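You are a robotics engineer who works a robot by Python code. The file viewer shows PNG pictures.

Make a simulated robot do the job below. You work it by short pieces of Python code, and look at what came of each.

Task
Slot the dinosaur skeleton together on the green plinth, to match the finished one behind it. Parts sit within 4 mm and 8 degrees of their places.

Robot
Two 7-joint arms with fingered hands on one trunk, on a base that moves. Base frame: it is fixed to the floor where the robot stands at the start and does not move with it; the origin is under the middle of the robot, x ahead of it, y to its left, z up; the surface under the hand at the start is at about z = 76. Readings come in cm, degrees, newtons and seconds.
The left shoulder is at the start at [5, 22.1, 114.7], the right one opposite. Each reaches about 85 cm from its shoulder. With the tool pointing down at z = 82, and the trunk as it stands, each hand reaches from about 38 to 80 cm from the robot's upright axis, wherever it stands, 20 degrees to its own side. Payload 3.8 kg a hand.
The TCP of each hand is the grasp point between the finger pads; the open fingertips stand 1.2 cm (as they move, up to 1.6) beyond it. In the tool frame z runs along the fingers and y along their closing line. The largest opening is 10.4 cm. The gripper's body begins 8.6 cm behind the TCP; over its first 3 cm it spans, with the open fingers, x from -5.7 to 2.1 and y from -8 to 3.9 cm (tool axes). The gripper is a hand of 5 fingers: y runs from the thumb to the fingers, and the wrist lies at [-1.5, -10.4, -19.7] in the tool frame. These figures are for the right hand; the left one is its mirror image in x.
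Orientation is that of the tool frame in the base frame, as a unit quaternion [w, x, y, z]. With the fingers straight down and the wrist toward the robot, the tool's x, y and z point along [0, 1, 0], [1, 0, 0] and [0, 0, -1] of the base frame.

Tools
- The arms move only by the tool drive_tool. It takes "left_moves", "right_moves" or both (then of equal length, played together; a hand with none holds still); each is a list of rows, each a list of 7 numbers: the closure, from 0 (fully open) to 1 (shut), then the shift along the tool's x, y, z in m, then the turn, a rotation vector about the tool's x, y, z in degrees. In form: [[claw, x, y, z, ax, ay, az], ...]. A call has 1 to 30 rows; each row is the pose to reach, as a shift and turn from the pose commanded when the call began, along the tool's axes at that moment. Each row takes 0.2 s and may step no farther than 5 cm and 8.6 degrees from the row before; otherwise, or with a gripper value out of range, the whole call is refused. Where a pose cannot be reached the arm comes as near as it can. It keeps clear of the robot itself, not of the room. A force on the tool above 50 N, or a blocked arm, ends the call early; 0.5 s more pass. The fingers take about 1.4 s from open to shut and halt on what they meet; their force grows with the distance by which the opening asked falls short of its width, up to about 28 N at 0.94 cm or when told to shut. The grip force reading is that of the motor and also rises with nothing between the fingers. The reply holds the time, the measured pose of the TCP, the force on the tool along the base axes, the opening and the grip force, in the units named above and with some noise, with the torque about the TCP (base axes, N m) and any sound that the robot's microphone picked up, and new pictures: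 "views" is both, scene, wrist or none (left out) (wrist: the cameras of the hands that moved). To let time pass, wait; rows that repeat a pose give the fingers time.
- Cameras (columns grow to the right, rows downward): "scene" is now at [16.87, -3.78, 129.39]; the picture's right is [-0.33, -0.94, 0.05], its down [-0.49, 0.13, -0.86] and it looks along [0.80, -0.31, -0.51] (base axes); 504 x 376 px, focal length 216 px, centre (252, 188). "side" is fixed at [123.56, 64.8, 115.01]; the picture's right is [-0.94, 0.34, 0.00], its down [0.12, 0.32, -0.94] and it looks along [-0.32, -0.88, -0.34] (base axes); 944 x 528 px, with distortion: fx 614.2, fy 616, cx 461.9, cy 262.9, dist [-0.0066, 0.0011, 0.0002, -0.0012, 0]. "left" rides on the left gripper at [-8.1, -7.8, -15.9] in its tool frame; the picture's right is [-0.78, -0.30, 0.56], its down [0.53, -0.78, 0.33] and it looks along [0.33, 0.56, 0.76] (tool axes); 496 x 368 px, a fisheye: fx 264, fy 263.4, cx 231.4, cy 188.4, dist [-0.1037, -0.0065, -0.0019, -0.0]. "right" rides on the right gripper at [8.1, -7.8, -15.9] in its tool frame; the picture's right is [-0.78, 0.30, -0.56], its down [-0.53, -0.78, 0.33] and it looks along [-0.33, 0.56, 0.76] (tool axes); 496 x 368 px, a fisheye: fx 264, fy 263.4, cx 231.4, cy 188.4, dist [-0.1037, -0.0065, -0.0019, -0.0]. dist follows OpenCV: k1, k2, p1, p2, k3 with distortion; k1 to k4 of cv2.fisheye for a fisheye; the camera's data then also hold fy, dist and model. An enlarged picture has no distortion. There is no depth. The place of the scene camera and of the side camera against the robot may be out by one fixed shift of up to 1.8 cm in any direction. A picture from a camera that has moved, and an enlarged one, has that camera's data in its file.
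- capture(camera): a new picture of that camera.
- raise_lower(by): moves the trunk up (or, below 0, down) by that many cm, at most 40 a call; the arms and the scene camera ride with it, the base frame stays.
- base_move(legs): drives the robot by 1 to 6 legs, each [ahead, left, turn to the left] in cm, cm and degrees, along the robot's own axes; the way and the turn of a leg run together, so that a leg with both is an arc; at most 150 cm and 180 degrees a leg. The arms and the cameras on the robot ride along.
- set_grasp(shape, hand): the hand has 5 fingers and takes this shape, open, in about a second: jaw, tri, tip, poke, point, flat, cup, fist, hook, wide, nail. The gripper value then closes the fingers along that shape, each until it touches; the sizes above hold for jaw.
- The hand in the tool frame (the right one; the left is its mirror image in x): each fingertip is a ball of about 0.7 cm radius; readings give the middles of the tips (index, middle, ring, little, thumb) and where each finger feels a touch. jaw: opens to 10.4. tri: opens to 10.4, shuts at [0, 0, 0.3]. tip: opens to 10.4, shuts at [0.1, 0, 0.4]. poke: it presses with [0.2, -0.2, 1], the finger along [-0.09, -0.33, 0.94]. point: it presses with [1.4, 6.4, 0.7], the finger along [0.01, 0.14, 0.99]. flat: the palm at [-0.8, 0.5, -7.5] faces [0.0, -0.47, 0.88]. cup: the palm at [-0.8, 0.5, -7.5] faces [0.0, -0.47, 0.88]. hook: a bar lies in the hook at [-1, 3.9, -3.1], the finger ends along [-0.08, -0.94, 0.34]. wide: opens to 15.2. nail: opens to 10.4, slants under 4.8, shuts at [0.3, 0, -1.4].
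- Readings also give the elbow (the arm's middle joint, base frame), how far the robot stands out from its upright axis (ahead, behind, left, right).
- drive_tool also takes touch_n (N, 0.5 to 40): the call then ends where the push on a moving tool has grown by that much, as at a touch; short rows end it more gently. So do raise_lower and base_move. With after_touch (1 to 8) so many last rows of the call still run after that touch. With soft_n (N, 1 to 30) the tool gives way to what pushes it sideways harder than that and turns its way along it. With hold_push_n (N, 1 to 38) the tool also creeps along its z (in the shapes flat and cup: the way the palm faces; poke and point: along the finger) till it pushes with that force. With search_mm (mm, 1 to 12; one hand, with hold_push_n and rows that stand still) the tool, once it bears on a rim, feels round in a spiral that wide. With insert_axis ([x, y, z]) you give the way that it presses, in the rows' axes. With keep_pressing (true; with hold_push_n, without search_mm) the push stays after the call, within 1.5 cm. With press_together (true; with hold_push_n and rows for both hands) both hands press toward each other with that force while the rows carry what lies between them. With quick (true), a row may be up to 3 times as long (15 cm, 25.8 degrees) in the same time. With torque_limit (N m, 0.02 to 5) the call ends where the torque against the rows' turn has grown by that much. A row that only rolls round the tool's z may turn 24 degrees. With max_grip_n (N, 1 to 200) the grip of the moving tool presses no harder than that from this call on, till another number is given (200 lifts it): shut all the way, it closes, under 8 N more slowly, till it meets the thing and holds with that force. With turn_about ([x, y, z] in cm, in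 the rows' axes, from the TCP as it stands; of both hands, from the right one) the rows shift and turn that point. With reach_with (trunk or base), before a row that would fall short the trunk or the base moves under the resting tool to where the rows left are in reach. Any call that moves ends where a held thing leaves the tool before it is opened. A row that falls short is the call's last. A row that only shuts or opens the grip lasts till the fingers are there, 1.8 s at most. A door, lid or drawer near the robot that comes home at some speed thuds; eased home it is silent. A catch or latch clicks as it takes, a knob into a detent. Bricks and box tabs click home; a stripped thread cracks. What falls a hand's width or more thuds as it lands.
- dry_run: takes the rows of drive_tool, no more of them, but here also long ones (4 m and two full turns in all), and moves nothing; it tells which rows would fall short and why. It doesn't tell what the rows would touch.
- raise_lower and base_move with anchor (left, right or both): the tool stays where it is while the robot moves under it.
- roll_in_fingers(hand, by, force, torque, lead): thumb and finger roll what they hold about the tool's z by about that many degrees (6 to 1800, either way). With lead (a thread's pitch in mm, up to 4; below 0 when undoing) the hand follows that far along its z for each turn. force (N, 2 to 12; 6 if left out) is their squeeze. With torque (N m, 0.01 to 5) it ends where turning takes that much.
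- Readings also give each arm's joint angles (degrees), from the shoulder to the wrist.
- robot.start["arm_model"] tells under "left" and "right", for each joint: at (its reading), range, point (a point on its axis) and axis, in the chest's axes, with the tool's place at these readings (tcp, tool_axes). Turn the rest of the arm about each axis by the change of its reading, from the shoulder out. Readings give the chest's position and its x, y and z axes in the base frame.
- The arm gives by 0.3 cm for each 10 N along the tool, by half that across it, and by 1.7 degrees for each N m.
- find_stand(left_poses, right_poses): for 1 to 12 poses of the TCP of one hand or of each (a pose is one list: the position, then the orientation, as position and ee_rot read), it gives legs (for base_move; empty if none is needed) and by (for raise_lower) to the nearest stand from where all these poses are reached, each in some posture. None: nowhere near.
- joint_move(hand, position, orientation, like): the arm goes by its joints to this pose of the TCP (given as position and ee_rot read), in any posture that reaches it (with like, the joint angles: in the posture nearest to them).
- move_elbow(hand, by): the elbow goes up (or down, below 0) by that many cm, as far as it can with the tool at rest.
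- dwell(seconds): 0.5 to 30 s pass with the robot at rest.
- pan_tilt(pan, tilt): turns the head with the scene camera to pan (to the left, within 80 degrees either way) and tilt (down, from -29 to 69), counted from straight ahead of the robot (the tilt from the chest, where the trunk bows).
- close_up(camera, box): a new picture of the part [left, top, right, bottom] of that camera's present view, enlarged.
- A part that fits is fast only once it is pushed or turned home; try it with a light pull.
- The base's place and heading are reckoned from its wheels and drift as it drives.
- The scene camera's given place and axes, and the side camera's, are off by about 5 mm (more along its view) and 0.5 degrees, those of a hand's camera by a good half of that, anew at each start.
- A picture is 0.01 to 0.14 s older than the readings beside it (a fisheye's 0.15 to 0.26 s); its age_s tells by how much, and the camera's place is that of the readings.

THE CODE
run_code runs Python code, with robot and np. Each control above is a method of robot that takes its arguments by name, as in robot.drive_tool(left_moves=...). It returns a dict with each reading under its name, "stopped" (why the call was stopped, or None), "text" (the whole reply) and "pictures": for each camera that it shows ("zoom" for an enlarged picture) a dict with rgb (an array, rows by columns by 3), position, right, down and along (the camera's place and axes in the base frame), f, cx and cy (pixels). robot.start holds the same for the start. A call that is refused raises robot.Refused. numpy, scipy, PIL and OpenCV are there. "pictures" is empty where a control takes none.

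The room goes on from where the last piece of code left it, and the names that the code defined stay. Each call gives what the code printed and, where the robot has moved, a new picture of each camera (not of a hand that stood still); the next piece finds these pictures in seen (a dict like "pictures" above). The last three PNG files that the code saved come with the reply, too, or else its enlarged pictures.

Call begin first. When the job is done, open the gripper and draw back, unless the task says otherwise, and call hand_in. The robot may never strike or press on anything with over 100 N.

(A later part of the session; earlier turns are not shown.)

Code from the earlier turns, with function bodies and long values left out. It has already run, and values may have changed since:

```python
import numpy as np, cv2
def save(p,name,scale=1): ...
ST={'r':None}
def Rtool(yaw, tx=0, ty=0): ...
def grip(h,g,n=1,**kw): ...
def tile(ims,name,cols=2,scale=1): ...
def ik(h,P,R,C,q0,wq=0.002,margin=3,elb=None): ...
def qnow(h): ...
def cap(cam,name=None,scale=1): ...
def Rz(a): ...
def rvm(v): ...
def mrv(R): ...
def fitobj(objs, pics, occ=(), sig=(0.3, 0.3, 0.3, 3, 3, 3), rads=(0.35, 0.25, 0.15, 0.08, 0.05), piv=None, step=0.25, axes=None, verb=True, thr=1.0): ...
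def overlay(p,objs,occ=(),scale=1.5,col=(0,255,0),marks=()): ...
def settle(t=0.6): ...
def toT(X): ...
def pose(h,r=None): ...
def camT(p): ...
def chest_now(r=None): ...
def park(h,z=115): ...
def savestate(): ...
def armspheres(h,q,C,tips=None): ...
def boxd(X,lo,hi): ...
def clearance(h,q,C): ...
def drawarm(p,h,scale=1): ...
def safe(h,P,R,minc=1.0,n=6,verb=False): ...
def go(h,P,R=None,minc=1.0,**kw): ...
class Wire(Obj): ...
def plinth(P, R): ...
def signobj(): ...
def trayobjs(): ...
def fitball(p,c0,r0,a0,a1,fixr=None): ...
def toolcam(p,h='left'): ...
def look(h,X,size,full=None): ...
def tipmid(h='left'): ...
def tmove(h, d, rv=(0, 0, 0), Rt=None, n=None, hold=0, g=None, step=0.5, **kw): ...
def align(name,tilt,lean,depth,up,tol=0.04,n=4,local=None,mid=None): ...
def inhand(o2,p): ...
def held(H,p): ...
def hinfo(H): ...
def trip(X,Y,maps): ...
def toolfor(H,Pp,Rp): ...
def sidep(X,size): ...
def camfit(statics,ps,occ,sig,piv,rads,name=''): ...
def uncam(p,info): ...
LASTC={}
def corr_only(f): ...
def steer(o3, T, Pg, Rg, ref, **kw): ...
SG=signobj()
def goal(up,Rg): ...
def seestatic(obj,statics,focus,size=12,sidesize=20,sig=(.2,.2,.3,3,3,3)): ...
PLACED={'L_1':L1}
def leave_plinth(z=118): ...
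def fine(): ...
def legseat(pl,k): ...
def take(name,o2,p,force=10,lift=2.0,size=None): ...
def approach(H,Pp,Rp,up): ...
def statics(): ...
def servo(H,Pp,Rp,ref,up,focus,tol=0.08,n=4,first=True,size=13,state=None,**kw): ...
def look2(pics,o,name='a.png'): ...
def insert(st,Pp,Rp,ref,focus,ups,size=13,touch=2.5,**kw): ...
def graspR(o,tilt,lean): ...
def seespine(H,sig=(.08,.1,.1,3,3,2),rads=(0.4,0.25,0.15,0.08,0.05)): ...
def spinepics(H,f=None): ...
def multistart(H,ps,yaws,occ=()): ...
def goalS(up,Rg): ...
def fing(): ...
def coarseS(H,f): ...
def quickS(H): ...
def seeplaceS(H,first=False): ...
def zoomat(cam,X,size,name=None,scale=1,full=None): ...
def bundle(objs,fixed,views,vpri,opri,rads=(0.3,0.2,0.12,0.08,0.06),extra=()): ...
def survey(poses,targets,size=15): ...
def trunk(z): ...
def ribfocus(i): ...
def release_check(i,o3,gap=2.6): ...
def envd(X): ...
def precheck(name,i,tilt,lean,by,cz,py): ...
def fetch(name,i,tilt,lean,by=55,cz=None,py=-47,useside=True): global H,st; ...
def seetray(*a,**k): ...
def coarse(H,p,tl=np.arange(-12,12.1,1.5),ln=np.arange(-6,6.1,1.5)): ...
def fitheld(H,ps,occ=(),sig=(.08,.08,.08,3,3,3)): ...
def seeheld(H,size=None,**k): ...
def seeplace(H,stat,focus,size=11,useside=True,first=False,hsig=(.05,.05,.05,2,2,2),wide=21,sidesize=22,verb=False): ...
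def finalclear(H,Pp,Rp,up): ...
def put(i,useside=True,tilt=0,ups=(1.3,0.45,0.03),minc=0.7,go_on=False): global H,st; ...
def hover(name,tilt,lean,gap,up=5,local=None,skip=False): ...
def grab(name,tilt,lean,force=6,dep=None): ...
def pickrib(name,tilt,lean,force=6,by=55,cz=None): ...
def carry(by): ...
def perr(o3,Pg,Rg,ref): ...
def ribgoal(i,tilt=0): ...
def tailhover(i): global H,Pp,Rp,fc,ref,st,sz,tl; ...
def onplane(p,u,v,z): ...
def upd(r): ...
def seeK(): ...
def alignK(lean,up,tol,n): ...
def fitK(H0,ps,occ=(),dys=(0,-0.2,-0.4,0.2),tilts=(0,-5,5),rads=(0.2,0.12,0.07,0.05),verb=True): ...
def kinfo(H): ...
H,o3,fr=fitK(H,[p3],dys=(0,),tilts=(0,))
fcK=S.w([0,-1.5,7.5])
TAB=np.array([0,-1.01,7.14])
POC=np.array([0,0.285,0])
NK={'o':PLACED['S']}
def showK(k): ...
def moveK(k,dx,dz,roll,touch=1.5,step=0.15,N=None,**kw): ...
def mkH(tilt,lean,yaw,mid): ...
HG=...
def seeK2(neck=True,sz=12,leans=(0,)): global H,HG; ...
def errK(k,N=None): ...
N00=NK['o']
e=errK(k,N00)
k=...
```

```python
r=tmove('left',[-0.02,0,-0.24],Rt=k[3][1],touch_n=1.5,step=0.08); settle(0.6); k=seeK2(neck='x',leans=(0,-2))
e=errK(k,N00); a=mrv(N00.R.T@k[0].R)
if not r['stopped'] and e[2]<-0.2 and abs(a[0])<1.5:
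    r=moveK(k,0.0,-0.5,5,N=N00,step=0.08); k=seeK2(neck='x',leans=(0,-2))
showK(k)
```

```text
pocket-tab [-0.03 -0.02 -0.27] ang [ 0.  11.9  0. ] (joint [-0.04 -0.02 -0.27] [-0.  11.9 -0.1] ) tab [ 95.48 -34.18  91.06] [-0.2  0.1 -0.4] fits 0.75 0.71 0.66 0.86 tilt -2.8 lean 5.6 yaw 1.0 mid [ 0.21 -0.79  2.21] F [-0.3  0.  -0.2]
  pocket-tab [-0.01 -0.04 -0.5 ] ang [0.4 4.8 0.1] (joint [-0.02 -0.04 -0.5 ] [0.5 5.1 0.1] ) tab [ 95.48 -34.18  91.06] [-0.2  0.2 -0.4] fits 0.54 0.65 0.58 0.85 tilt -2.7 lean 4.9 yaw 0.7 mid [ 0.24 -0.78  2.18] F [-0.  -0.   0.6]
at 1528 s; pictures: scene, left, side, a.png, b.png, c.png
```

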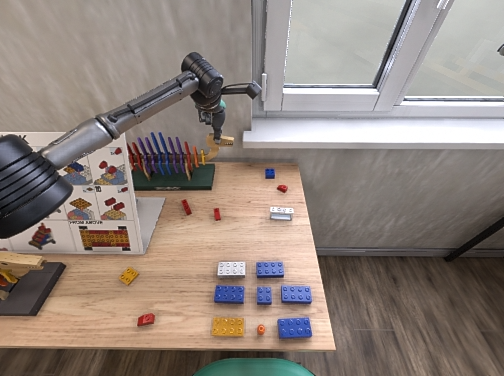

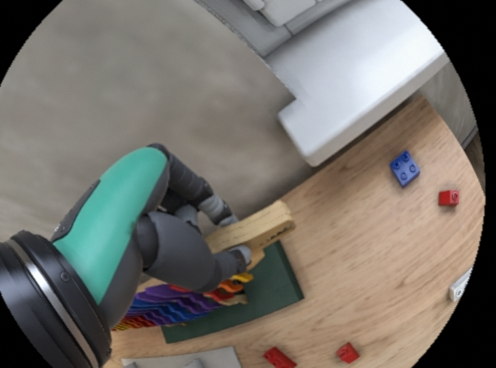

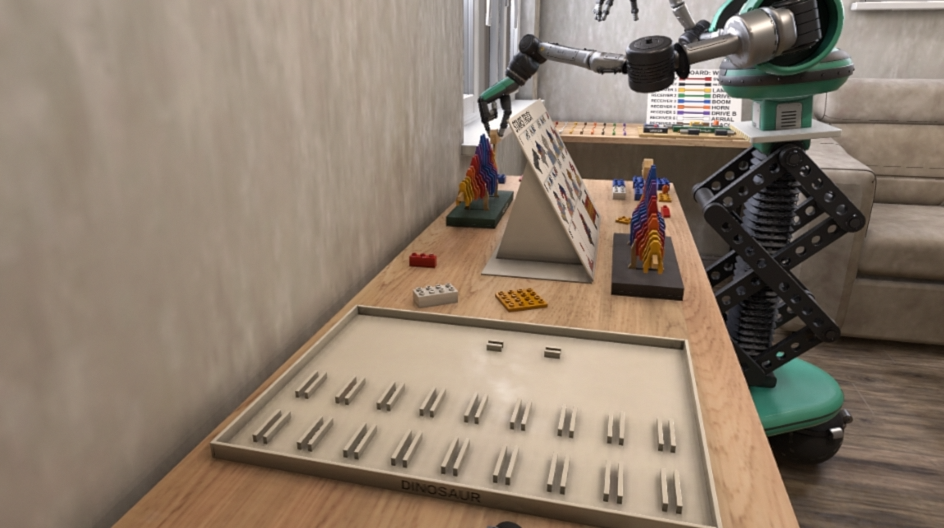

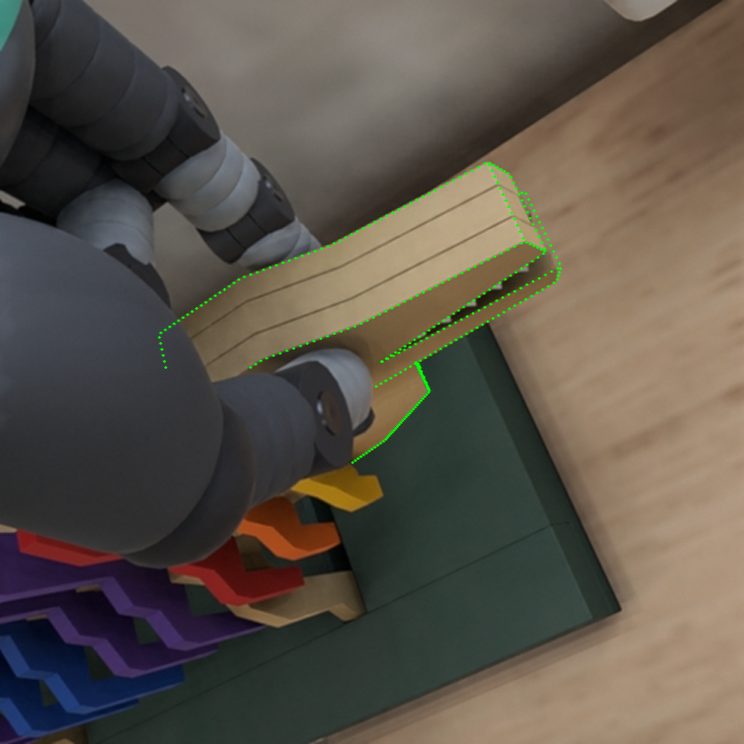

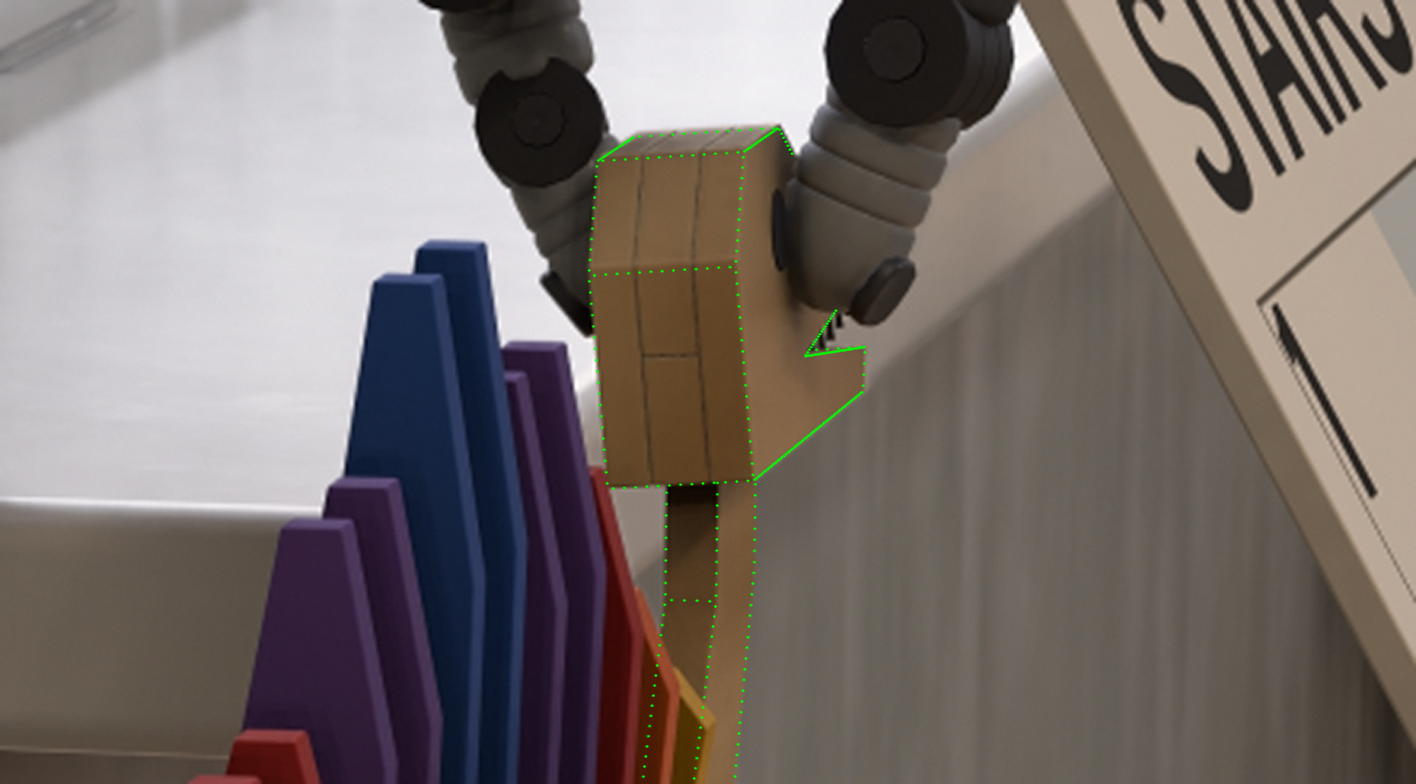

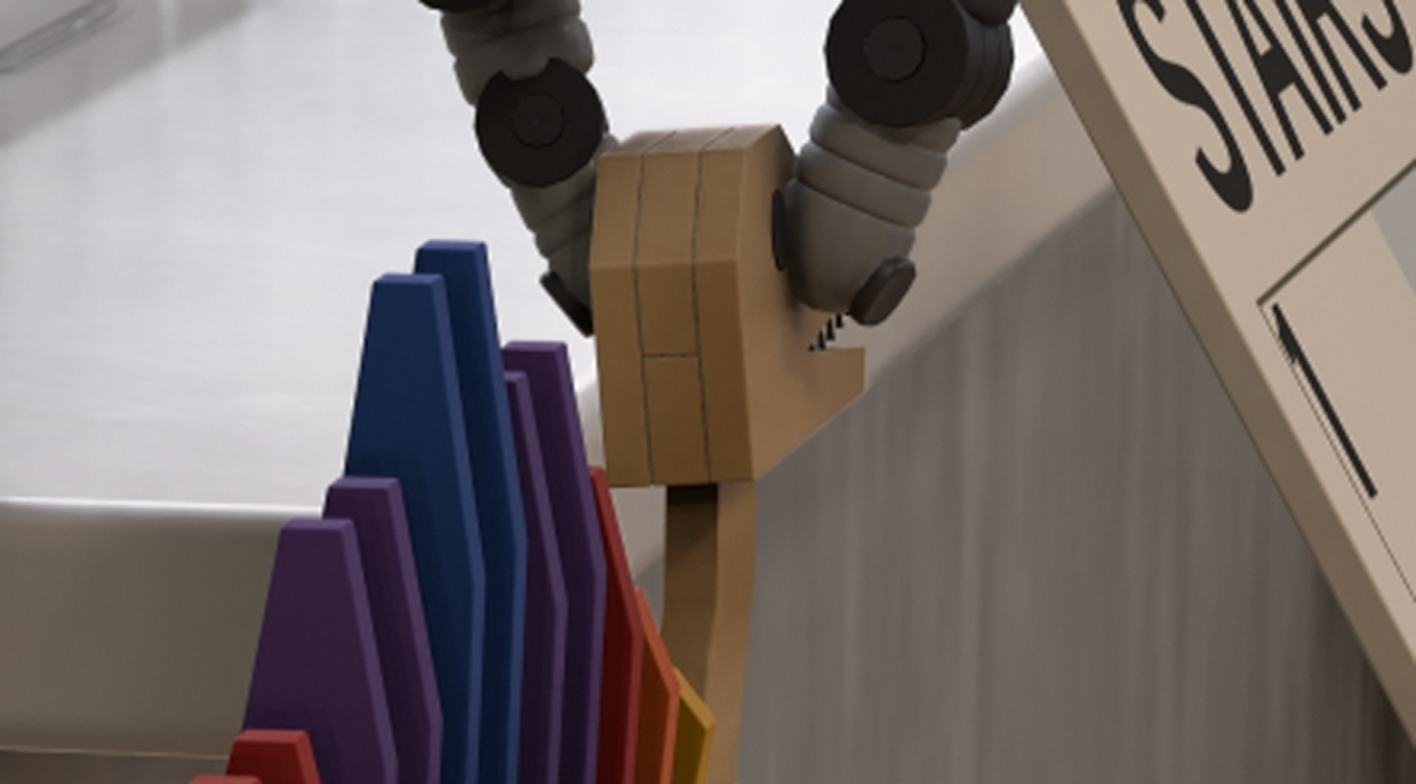

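```python
r=moveK(k,0.0,-0.85,0.5,N=N00,step=0.08); k=seeK2(neck='x',leans=(0,-2))
if not r['stopped']:
    r=moveK(k,0.0,-1.3,0,N=N00,step=0.08); k=seeK2(neck='x',leans=(0,-2))
showK(k)
```

```text
pocket-tab [ 0.01 -0.01 -0.85] ang [-1.3  0.7  0.2] (joint [-0.   -0.01 -0.85] [-1.2  0.5 -0.2] ) tab [ 95.52 -34.18  91.06] [-0.2  0.1 -0.4] fits 0.57 0.59 0.53 0.78 tilt -2.4 lean 6.5 yaw 0.9 mid [ 0.28 -0.74  2.06] F [-0.2  0.  -0. ]
  pocket-tab [-0.01 -0.01 -1.28] ang [-0.   0.5  0.2] (joint [-0.02 -0.01 -1.28] [-0.2  0.6 -0. ] ) tab [ 95.47 -34.18  91.06] [-0.2 -0.1 -0.5] fits 0.59 0.64 0.54 0.73 tilt -2.7 lean 6.3 yaw 0.7 mid [ 0.27 -0.76  2.12] F [ 0.1 -0.4  0. ]
at 1532 s; pictures: scene, left, side, a.png, b.png, c.png
```

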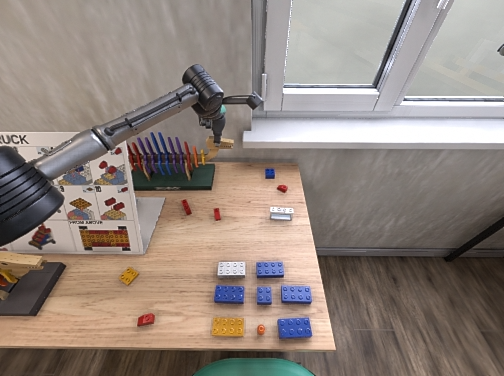

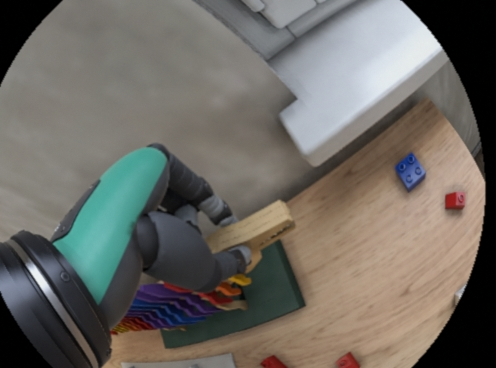

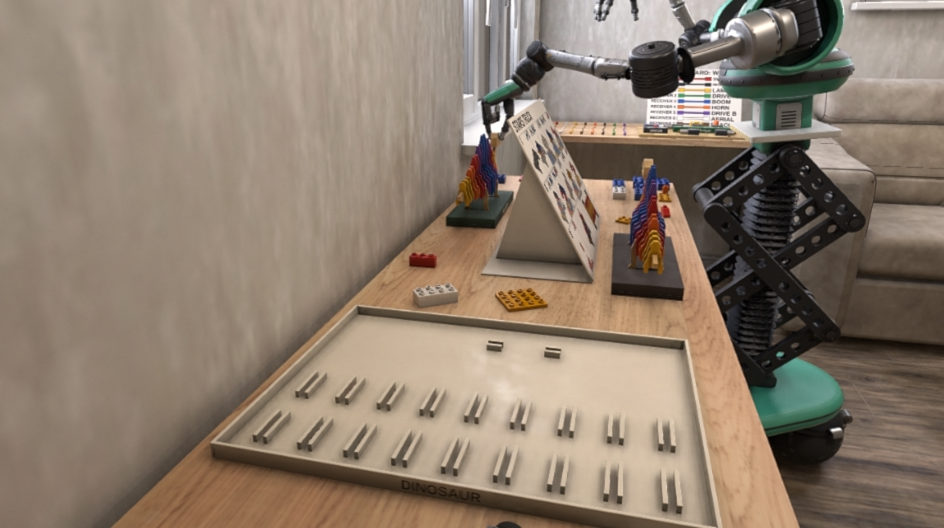

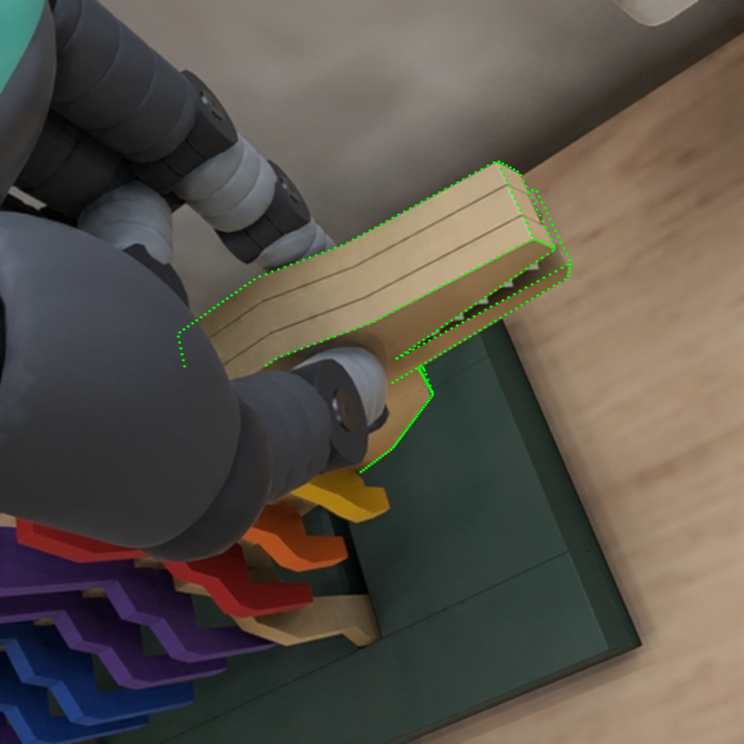

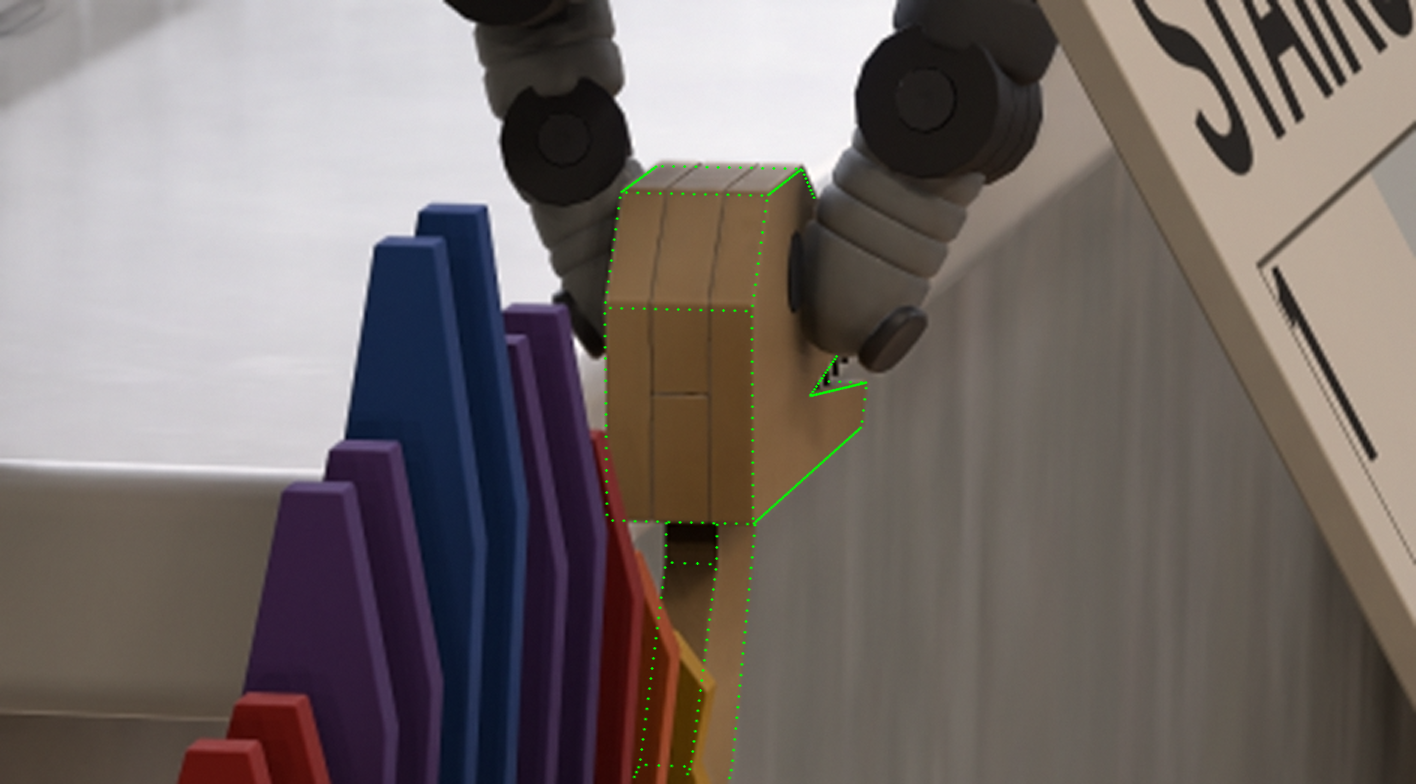

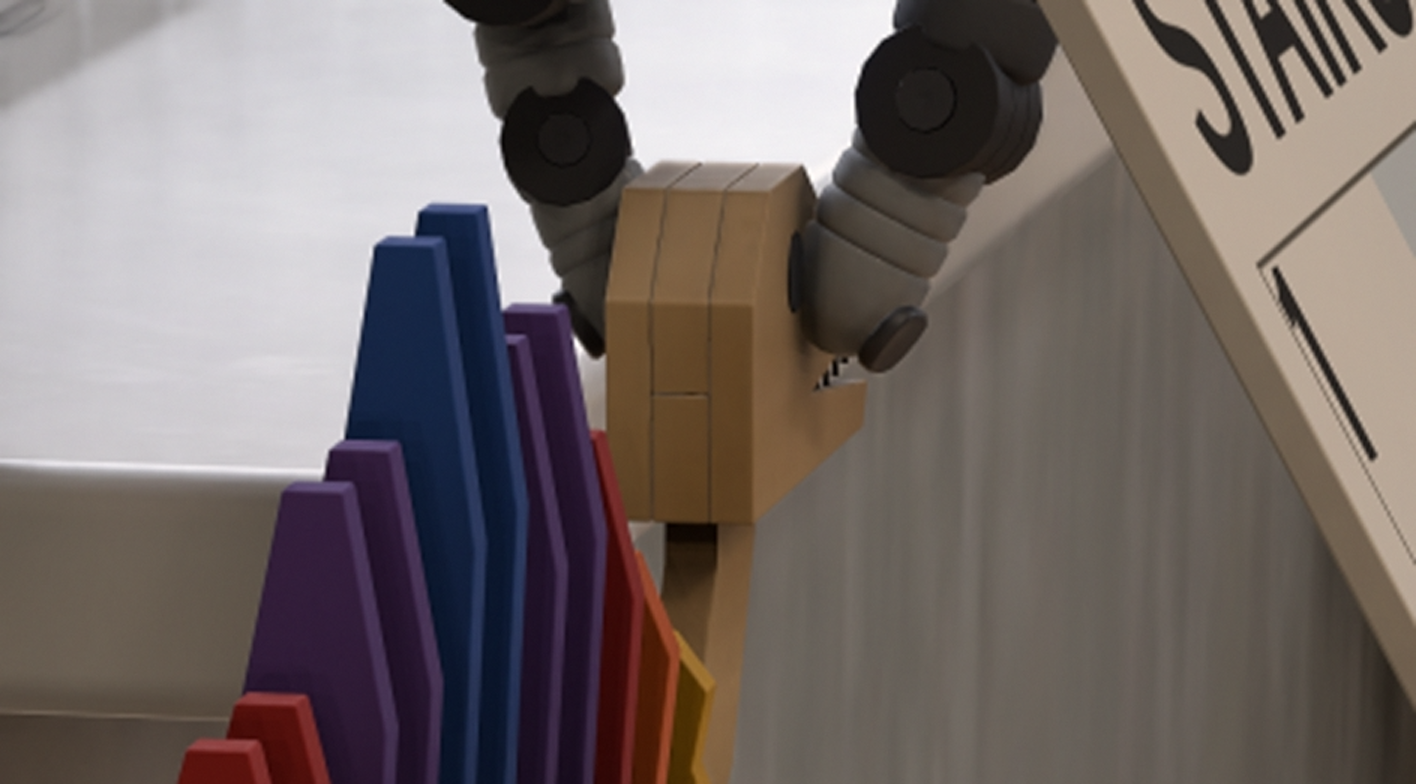

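```python
print(ST['r']['left_fingertips'][0],ST['r']['left_fingertips'][4])
r=tmove('left',[-0.05,0,-0.04],Rt=k[3][1],n=2,max_grip_n=6); settle(0.6); print(ST['r']['left_fingertips'][0],ST['r']['left_fingertips'][4],ST['r']['left_finger_force']); k=seeK2(neck='x',leans=(0,-2))
e=errK(k,N00); print(e)
r=tmove('left',[-0.05-e[0],0,0],Rt=k[3][1],n=2,max_grip_n=3); settle(0.6); print(ST['r']['left_fingertips'][0],ST['r']['left_fingertips'][4],ST['r']['left_finger_force']); k=seeK2(neck='x',leans=(0,-2)); print(errK(k,N00)); showK(k)
```

```text
[-0.08, 1.03, 0.47] [-0.03, -1.7, 0.22]
[-0.12, 1.05, 0.33] [-0.03, -1.7, 0.22] 6.0
  pocket-tab [ 0.02  0.01 -1.31] ang [-0.  -1.3 -0.2] (joint [ 0.01  0.01 -1.31] [ 0.  -0.8 -0.1] ) tab [ 95.4  -34.18  91.06] [-0.2 -0.6 -0.5] fits 0.61 0.62 0.52 0.73 tilt -0.6 lean 6.1 yaw 0.8 mid [ 0.3  -0.77  2.14] F [-0.1 -0.1 -0.3]
[-0.06  0.   -1.31]
[-0.18, 1.12, 0.55] [-0.06, -1.62, 0.29] 3.2
  pocket-tab [-0.01  0.02 -1.35] ang [ 0.   0.2 -0.4] (joint [ 0.    0.02 -1.36] [0.3 0.7 0.1] ) tab [ 95.41 -34.18  91.06] [-0.2 -0.4 -0.5] fits 0.61 0.63 0.54 0.72 tilt -2.4 lean 5.7 yaw 0.6 mid [ 0.26 -0.78  2.24] F [-0.1 -0.1 -0.2]
[-0.08  0.02 -1.35]
at 1535 s; pictures: scene, side, a.png, b.png, c.png
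```

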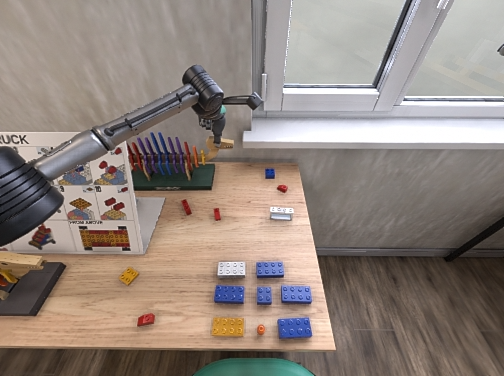

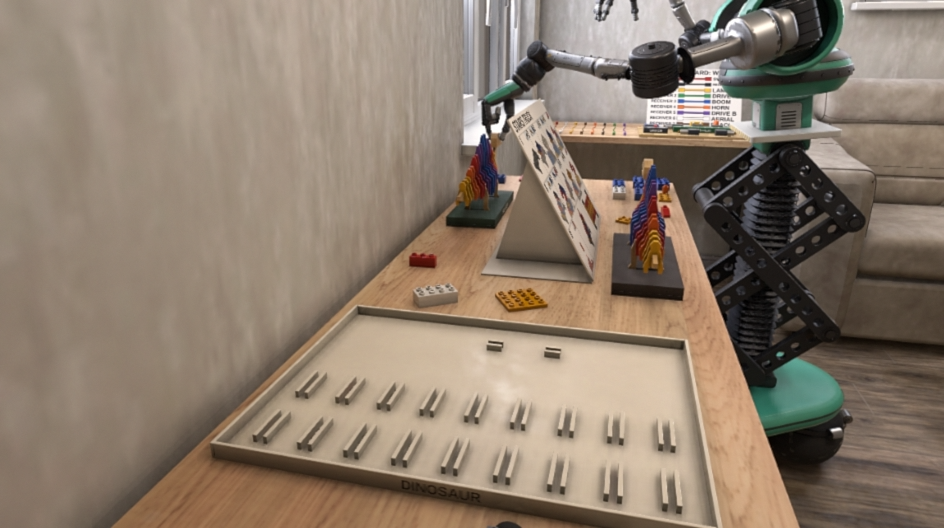

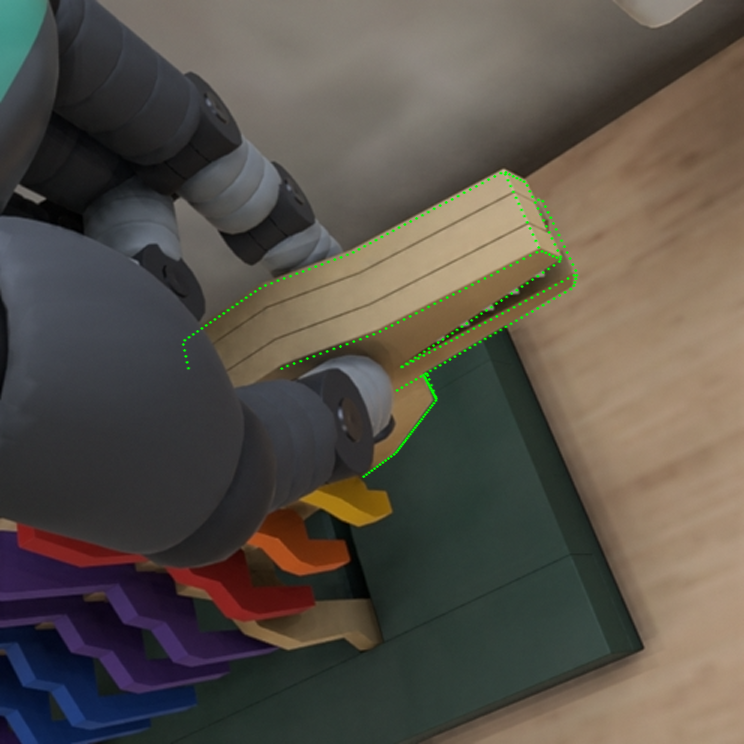

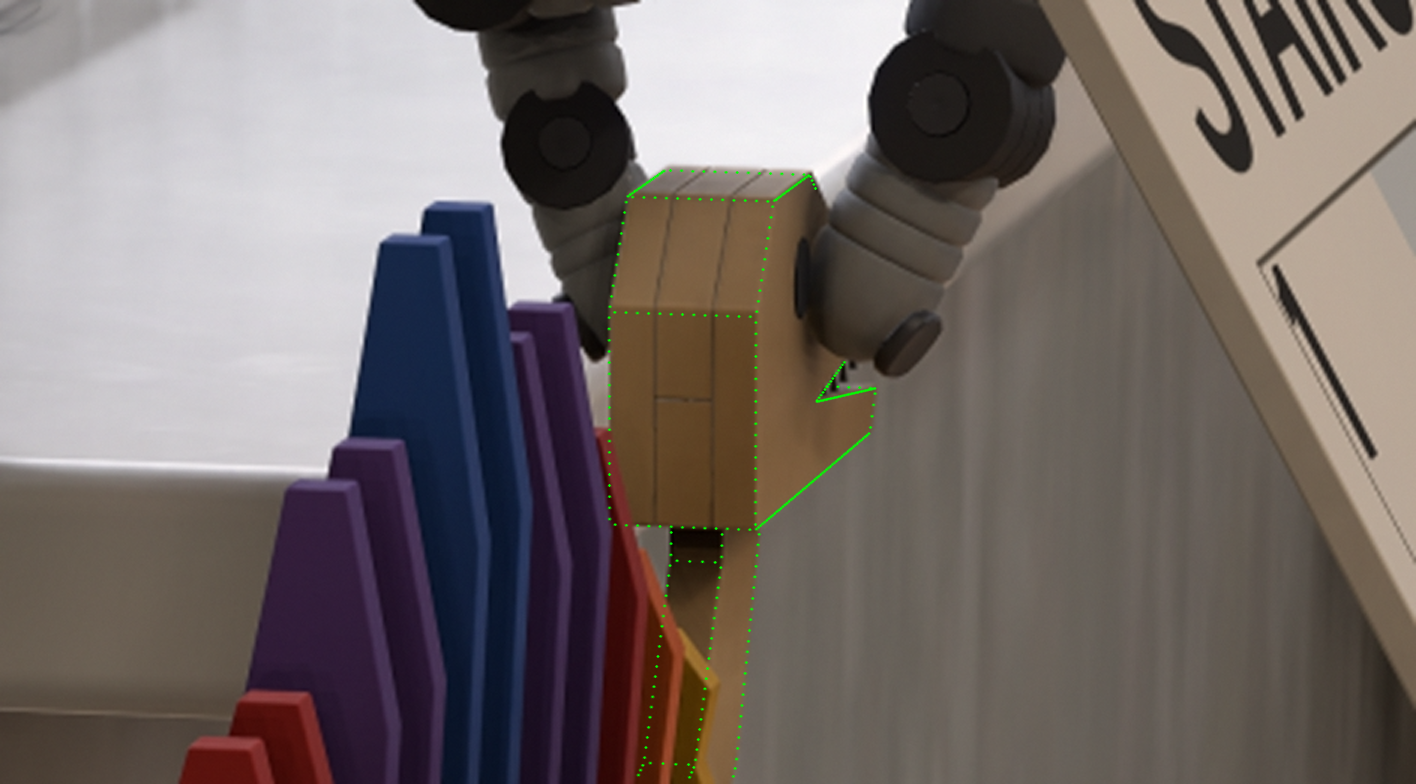

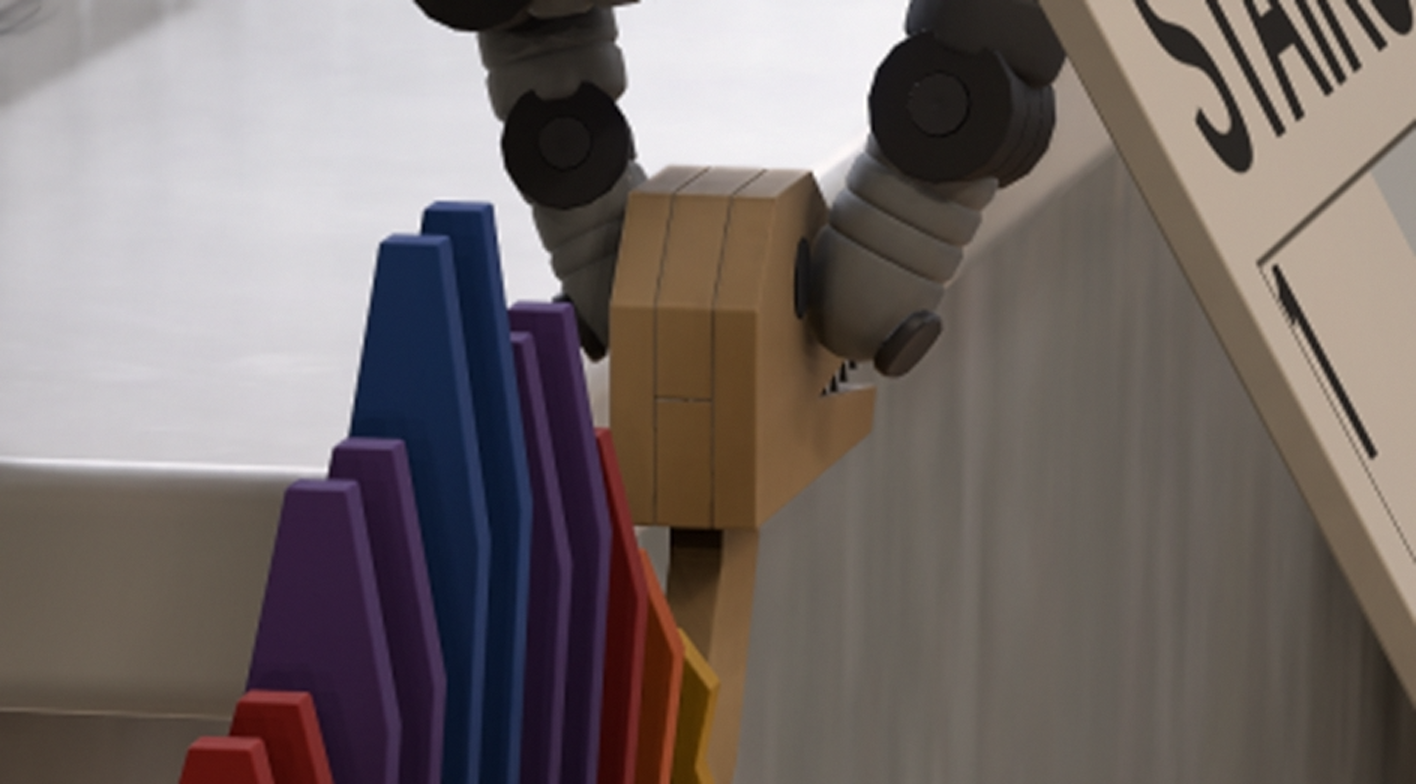

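```python
tmove('left',[0.06,0,0],Rt=k[3][1],n=2); settle(0.5); grip('left',1-3.6/10.4,3); settle(0.5); print(ST['r']['left_fingertips'][0],ST['r']['left_fingertips'][4])
tmove('left',[0,0,5],step=0.5); settle(1.0)
f=cap('left'); ps=[look('left',fcK+[0,-1,0.5],13,f),look('left',np.array([95.5,-30,83]),20,f)]; ps=[uncam(p,LASTC['info']) for p in ps]
near=[o for o in statics() if o.name in('S','G') or o.P[1]<-20]; oK=k[0].copy(N00.w(TAB+[0,0,-1.35])-N00.R@POC,N00.R)
ps,info=camfit(near,ps,[SG,oK],(.15,.15,.15,.1,.1,.15),fcK,(0.25,0.12,0.07,0.05)); s=sidep(np.array([95.4,-33.5,91]),14); s['balls']=ps[0]['balls']
oK,i3=fitobj(oK,[ps[0],s],occ=statics()+[SG],sig=(.1,.15,.1,3,2,2),piv=oK.w(POC),rads=(0.3,0.2,0.12,0.07,0.05),step=0.1,verb=False)
print('skull in spine frame',N00.l(oK.P),mrv(N00.R.T@oK.R),info['frac'],i3['frac']); PLACED['K']=oK; savestate(); showK((oK,N00,[ps[0],s],None))
```

```text
[-0.03, 2.53, 0.39] [-0.03, -2.59, 0.27]
skull in spine frame [-0.04 -1.37  5.78] [0.22 0.54 0.14] 0.6412289395441031 0.6401062416998672
at 1542 s; pictures: scene, left, side, a.png, b.png, c.png
```

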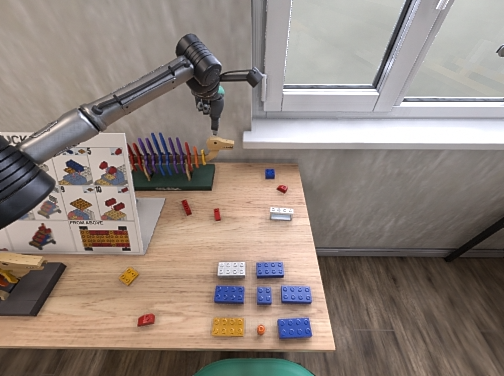

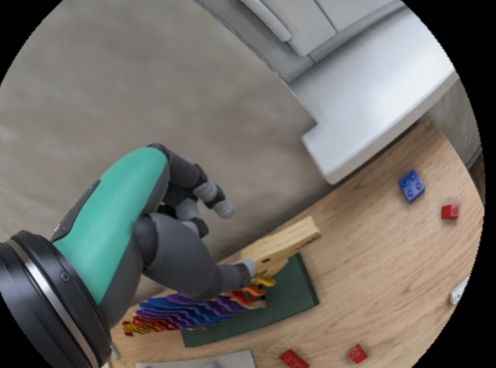

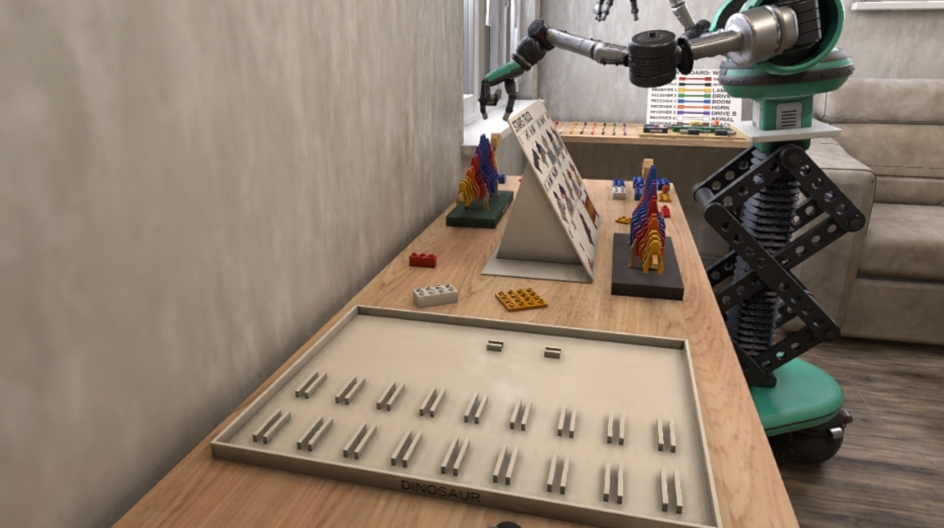

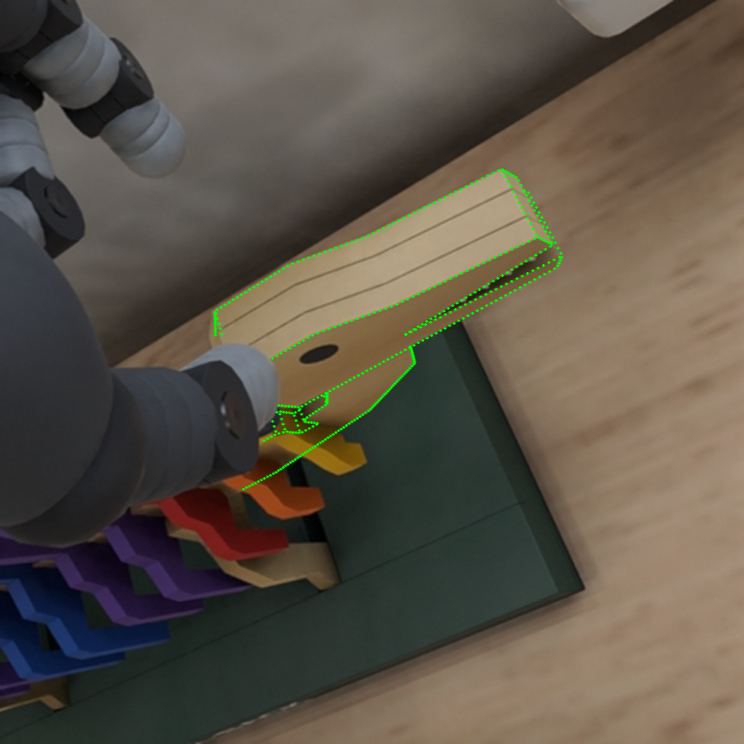

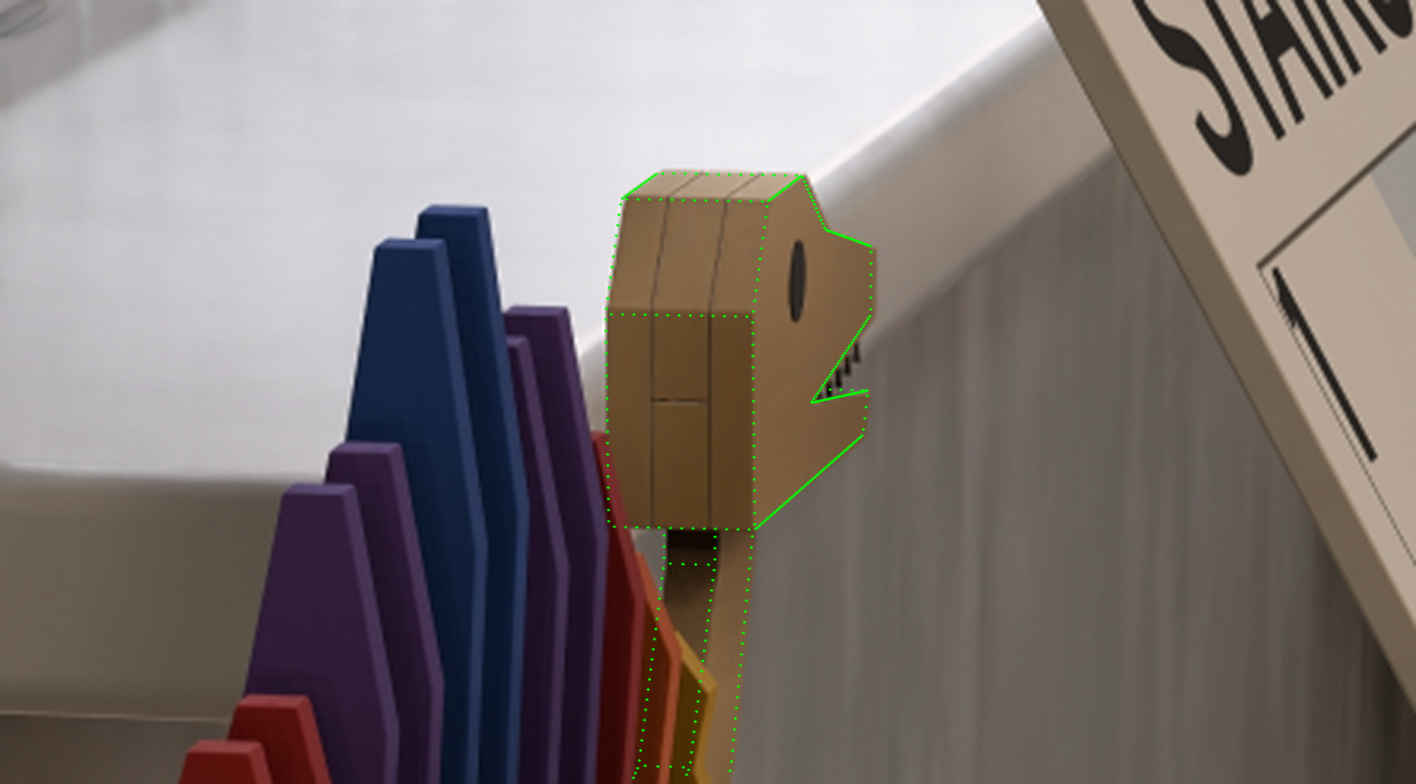

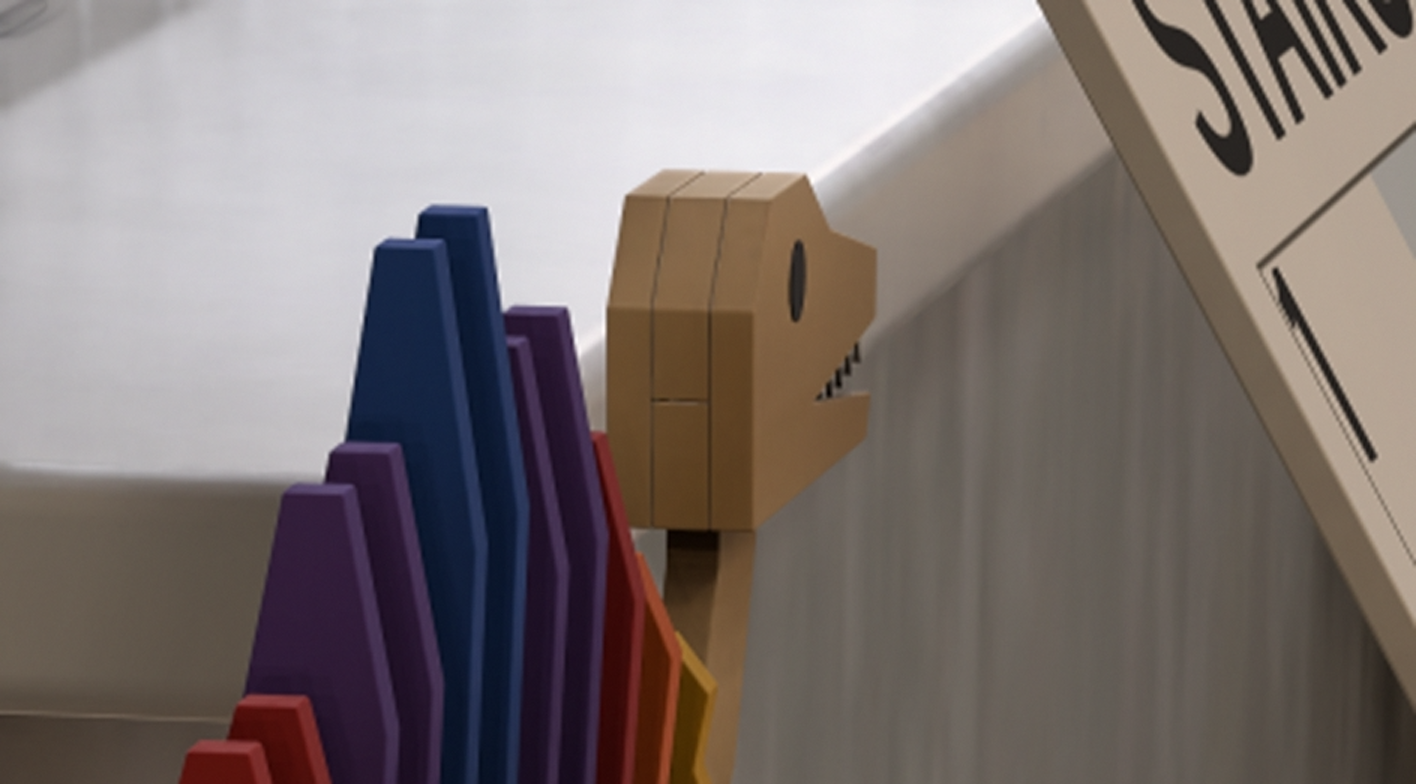

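```python
P,R=pose('left'); go('left',[P[0]-0.5,P[1],104],R); print([o.name for o in statics()])
tg=[np.array([95.5,y,86.]) for y in (-33,-24,-15,-6,2)]
poses=[(np.array([96,-25,102.]),Rtool(0,3,0)),(np.array([96,-14,102.]),Rtool(0,3,0)),(np.array([96,-2,100.]),Rtool(0,4,0)),(np.array([95,7,98.]),Rtool(0,5,0))]
for Pq,Rq in poses:
    q,e=ik('left',Pq,Rq,chest_now(),qnow('left')); print(round(e,2),q.round(),clearance('left',q,chest_now()))
V=survey(poses[:3],tg,size=15); 
save(tile([overlay(p,statics()) for v in V for p in v][:6]) if False else overlay(V[1][0],statics()),'a.png'); print([len(v) for v in V])
```

```text
['G', 'slot0', 'slot1', 'L_1', 'L_0', 'S', 'R_2', 'O_1', 'P_3', 'Y_0', 'P_4', 'B_5', 'B_6', 'P_7', 'P_8', 'R_9', 'R_10', 'O_11', 'O_12', 'Y_13', 'Y_14', 'Y_15', 'K']
0.0 [ 83.  33. -58.  70.  53. -79.  30.] (5.8, 'wall', 'palm')
0.0 [ 82.  42. -54.  66.  58. -76.  17.] (5.8, 'wall', 'palm')
0.0 [ 82.  44. -50.  49.  63. -72.  -3.] (5.8, 'wall', 'palm')
0.08 [ 92.  36. -45.  12.  63. -66. -29.] (6.8, 'wall', 'palm')
view 3 [-0.06  0.01  0.31 -0.22  0.04 -0.04] 0.72
view 4 [-0.11  0.18  0.4  -0.02  0.16 -0.04] 0.65
view 2 [0.08 0.5  0.47 0.18 0.18 0.09] 0.52
[3, 4, 2]
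at 1549 s; pictures: scene, left, side, a.png
```

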